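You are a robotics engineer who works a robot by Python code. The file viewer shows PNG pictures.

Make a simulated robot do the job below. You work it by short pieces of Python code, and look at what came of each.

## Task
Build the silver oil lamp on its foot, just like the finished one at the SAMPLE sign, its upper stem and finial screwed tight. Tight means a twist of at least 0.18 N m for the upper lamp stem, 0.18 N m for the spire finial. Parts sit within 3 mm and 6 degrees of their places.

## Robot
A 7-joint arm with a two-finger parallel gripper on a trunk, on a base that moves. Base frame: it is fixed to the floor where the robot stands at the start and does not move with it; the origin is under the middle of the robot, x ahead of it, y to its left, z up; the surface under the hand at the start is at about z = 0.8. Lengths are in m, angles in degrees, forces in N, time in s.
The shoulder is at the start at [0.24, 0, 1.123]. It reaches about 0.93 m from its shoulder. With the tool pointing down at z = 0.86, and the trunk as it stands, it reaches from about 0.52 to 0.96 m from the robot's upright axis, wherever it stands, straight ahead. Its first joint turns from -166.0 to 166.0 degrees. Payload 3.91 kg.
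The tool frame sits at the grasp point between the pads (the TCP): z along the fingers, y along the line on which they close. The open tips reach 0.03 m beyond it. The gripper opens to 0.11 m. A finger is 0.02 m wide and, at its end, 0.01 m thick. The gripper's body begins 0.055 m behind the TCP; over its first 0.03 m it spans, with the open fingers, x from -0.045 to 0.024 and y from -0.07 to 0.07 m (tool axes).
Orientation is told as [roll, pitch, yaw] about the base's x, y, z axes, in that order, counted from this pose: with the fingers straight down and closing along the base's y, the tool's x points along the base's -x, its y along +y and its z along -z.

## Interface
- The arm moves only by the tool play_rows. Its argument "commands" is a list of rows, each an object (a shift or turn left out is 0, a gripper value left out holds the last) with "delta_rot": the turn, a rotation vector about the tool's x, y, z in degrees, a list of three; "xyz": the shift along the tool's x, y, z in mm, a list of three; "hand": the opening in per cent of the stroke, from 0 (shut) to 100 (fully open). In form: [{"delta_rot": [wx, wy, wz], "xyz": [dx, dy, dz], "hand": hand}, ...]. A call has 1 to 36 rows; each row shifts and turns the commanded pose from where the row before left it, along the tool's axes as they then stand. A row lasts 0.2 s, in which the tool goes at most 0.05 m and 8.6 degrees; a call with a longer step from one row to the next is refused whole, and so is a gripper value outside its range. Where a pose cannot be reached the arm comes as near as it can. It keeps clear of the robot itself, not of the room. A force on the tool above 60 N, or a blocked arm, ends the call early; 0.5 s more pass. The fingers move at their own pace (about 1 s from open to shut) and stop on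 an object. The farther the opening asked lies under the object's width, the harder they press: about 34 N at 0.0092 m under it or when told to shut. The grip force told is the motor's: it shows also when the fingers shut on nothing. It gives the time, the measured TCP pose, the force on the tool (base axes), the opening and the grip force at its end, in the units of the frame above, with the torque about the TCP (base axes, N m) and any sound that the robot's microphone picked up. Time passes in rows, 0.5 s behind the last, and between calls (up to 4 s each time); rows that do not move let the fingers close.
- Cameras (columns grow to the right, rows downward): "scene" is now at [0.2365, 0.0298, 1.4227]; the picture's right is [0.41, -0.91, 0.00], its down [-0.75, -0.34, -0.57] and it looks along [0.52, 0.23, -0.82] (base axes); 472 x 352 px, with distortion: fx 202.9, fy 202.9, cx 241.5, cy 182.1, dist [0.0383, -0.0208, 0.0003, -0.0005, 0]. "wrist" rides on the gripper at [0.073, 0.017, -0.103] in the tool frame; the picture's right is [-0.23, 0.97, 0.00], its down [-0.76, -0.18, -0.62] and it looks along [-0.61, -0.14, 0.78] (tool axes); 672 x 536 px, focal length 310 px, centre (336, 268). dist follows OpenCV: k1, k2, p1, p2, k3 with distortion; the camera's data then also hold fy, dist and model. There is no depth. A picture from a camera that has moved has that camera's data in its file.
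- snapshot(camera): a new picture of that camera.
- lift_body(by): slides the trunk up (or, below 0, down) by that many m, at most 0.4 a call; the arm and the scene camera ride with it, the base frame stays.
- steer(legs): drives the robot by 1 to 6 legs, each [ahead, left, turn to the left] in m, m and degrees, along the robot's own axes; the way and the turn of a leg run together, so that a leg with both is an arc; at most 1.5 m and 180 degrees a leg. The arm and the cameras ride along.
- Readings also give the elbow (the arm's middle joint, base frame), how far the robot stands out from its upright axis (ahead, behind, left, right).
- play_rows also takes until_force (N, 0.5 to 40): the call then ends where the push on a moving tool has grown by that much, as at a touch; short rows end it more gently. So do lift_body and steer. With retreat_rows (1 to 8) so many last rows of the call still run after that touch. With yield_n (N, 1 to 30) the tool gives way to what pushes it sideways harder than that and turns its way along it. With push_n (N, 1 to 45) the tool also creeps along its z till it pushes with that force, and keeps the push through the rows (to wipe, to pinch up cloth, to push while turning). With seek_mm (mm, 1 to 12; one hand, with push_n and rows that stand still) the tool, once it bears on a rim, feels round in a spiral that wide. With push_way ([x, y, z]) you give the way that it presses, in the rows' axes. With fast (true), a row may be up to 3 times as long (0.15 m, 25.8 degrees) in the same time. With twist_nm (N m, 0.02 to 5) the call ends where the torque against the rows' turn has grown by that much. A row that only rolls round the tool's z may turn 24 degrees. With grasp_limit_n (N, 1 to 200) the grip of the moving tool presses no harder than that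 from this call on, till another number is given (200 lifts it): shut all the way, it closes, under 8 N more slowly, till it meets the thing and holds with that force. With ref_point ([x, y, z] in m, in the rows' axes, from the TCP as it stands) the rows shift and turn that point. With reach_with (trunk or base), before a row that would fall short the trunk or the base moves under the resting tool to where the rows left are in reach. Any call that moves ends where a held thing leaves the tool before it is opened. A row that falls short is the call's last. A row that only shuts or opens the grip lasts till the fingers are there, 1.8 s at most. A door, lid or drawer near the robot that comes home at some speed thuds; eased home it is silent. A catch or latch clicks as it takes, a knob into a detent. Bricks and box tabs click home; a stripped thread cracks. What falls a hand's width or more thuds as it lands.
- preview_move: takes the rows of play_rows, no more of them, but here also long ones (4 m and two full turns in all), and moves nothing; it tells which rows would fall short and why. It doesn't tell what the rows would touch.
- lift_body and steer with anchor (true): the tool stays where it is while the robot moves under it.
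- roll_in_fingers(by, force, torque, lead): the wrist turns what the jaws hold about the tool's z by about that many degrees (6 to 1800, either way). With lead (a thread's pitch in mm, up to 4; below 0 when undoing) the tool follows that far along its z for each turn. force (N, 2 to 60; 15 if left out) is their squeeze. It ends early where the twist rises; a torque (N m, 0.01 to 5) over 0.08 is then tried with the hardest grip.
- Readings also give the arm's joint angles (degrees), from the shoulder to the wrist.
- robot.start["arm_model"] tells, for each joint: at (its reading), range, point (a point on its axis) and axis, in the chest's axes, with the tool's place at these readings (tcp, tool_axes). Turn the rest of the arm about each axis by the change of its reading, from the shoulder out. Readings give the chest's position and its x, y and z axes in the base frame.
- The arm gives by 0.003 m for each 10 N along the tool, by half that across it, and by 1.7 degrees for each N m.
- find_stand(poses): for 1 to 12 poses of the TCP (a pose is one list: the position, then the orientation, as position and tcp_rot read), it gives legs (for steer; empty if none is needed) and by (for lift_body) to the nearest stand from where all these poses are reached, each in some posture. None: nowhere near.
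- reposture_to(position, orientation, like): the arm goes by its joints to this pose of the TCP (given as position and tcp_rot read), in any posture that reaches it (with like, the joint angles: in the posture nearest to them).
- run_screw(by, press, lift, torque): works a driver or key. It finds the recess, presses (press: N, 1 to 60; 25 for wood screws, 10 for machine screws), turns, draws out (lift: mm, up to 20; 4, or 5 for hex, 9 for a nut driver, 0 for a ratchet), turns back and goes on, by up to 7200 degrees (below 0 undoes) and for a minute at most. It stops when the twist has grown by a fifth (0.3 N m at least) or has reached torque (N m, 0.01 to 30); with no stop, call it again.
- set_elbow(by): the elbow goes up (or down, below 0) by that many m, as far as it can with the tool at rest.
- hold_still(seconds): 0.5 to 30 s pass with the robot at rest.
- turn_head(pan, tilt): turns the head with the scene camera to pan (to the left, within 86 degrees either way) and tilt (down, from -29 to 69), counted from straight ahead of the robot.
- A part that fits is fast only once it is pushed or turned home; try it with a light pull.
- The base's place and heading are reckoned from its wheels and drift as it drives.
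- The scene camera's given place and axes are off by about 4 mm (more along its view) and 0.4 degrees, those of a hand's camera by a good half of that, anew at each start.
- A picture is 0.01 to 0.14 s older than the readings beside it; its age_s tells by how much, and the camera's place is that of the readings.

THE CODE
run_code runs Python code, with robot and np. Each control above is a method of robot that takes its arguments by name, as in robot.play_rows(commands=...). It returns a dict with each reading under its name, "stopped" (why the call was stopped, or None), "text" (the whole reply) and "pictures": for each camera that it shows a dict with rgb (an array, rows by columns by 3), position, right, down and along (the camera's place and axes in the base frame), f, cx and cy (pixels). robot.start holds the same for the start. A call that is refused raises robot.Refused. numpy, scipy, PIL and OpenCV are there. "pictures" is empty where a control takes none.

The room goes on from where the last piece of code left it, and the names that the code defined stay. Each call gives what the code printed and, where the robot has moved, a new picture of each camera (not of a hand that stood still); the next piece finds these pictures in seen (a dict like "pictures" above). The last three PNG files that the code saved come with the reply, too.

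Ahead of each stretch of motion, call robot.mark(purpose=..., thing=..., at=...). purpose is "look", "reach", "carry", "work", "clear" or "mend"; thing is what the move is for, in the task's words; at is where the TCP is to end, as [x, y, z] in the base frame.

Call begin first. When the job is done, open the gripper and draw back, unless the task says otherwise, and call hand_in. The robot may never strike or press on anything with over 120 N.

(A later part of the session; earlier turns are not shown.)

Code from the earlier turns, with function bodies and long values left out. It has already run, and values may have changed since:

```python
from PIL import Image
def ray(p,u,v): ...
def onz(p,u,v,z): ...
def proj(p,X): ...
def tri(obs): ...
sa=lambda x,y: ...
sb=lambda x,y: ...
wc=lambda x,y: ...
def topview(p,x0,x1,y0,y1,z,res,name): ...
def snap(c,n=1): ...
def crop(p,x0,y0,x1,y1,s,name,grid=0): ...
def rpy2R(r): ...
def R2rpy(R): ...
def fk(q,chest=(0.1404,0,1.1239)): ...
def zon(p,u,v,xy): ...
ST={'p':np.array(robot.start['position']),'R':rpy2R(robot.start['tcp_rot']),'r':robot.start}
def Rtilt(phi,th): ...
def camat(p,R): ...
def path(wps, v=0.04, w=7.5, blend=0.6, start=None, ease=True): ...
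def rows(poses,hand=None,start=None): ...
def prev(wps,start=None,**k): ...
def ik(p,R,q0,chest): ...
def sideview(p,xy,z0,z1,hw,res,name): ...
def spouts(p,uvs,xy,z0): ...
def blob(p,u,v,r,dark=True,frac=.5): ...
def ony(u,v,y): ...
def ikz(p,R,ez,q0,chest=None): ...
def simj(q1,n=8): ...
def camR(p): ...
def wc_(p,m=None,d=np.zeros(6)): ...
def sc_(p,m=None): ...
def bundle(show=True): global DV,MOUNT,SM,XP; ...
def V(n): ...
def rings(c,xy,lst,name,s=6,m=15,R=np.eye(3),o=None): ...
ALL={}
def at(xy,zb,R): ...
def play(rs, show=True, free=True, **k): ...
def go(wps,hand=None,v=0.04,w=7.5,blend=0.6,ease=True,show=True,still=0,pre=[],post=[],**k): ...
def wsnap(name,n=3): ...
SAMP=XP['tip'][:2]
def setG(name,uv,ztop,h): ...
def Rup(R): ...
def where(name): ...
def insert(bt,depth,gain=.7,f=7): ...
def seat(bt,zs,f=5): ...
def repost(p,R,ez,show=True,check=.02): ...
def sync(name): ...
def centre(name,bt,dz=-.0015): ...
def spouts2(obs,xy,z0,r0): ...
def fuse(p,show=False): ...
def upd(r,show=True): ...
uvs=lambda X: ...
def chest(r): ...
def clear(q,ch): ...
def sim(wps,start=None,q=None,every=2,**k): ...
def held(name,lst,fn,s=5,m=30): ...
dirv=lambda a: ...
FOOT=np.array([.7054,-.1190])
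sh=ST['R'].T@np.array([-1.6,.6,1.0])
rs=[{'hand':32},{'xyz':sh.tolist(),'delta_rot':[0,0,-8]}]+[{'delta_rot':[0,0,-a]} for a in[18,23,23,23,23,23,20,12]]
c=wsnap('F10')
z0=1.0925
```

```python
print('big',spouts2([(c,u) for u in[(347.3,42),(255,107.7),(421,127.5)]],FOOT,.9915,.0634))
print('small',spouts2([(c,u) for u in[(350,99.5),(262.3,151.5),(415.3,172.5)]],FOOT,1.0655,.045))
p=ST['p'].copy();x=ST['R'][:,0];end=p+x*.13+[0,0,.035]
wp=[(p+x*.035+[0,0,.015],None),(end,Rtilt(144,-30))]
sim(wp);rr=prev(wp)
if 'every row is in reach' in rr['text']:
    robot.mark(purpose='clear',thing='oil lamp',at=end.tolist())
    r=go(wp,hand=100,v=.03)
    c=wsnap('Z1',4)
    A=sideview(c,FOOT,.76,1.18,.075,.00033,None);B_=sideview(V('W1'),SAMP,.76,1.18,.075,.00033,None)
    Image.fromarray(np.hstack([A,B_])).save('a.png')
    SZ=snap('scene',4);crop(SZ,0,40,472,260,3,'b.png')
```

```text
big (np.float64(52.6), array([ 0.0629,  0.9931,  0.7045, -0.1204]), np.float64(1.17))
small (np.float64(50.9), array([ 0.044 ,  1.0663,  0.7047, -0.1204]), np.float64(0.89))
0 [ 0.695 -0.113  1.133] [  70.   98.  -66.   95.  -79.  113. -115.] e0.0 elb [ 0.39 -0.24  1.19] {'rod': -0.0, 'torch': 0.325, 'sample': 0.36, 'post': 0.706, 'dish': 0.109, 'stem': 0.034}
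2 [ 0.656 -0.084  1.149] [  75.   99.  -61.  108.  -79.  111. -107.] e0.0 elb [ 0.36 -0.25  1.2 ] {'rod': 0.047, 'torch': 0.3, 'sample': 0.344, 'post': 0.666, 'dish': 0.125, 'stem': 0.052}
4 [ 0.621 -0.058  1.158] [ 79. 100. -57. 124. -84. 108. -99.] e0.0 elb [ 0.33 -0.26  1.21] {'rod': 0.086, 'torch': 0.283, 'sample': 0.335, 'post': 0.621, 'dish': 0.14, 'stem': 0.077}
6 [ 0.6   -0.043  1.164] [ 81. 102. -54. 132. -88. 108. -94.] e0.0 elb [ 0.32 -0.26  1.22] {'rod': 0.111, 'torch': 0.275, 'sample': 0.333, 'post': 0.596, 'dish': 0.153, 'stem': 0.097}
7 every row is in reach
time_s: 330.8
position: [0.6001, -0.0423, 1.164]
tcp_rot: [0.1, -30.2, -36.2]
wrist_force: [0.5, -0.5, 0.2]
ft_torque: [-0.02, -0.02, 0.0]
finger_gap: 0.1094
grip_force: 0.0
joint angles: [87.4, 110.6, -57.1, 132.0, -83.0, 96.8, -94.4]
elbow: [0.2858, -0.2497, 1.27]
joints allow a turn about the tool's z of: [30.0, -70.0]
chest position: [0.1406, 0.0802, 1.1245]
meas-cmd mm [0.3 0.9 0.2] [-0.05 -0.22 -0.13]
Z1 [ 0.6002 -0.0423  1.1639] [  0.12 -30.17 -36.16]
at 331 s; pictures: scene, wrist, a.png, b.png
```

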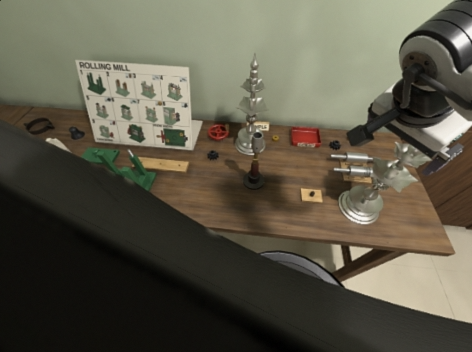

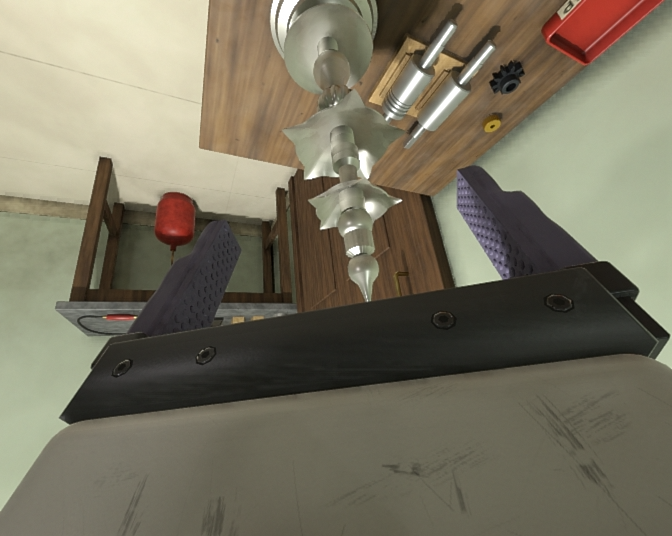

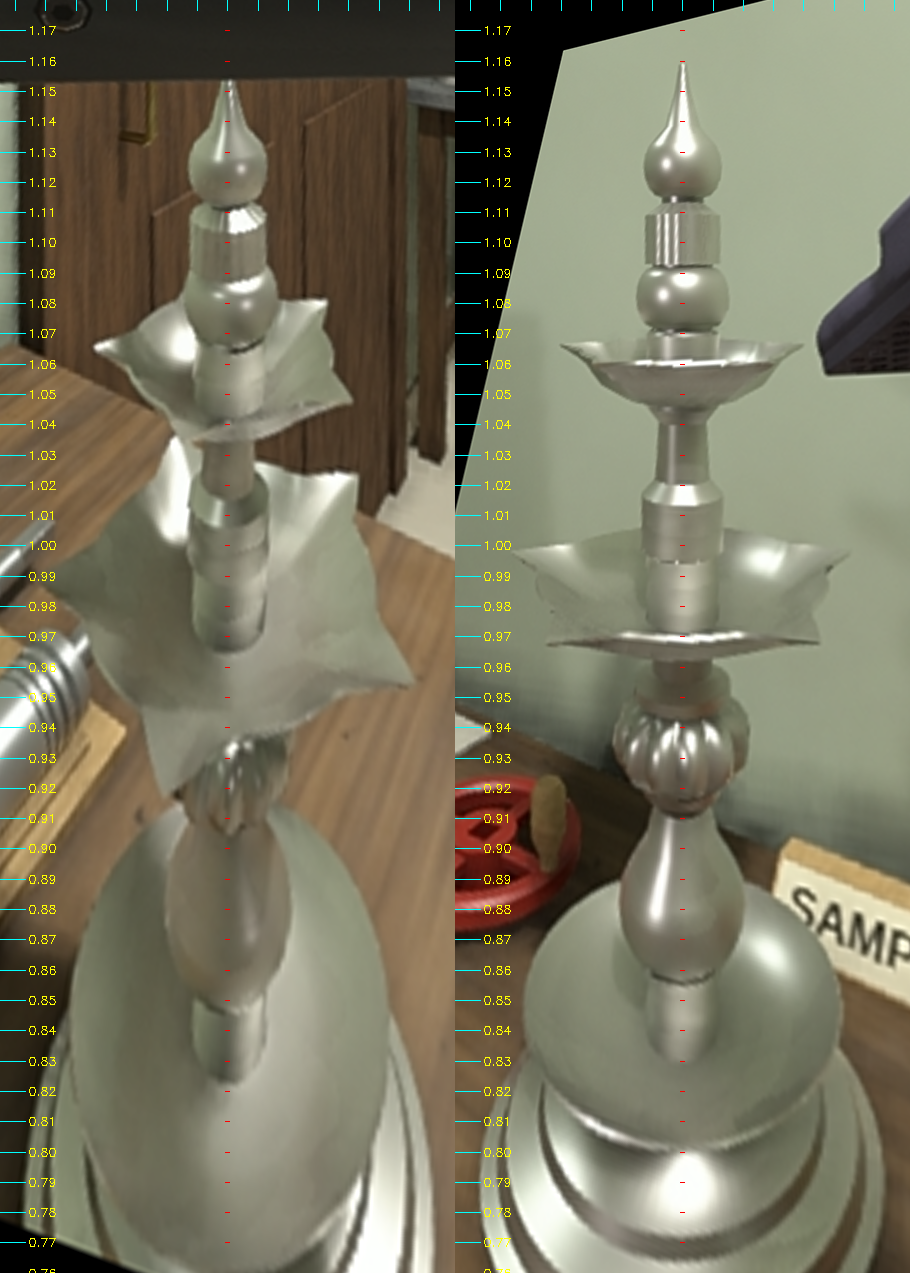

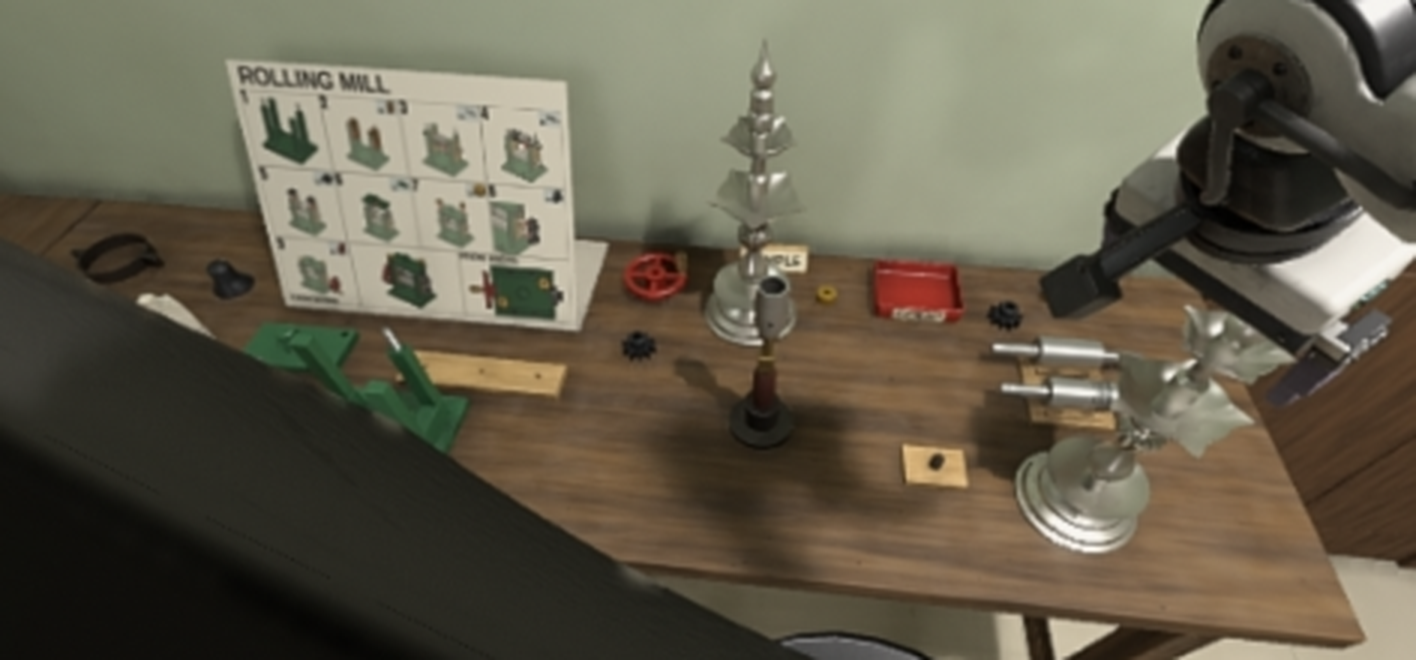

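Request:
hand_in()

```text
Handed in.
```

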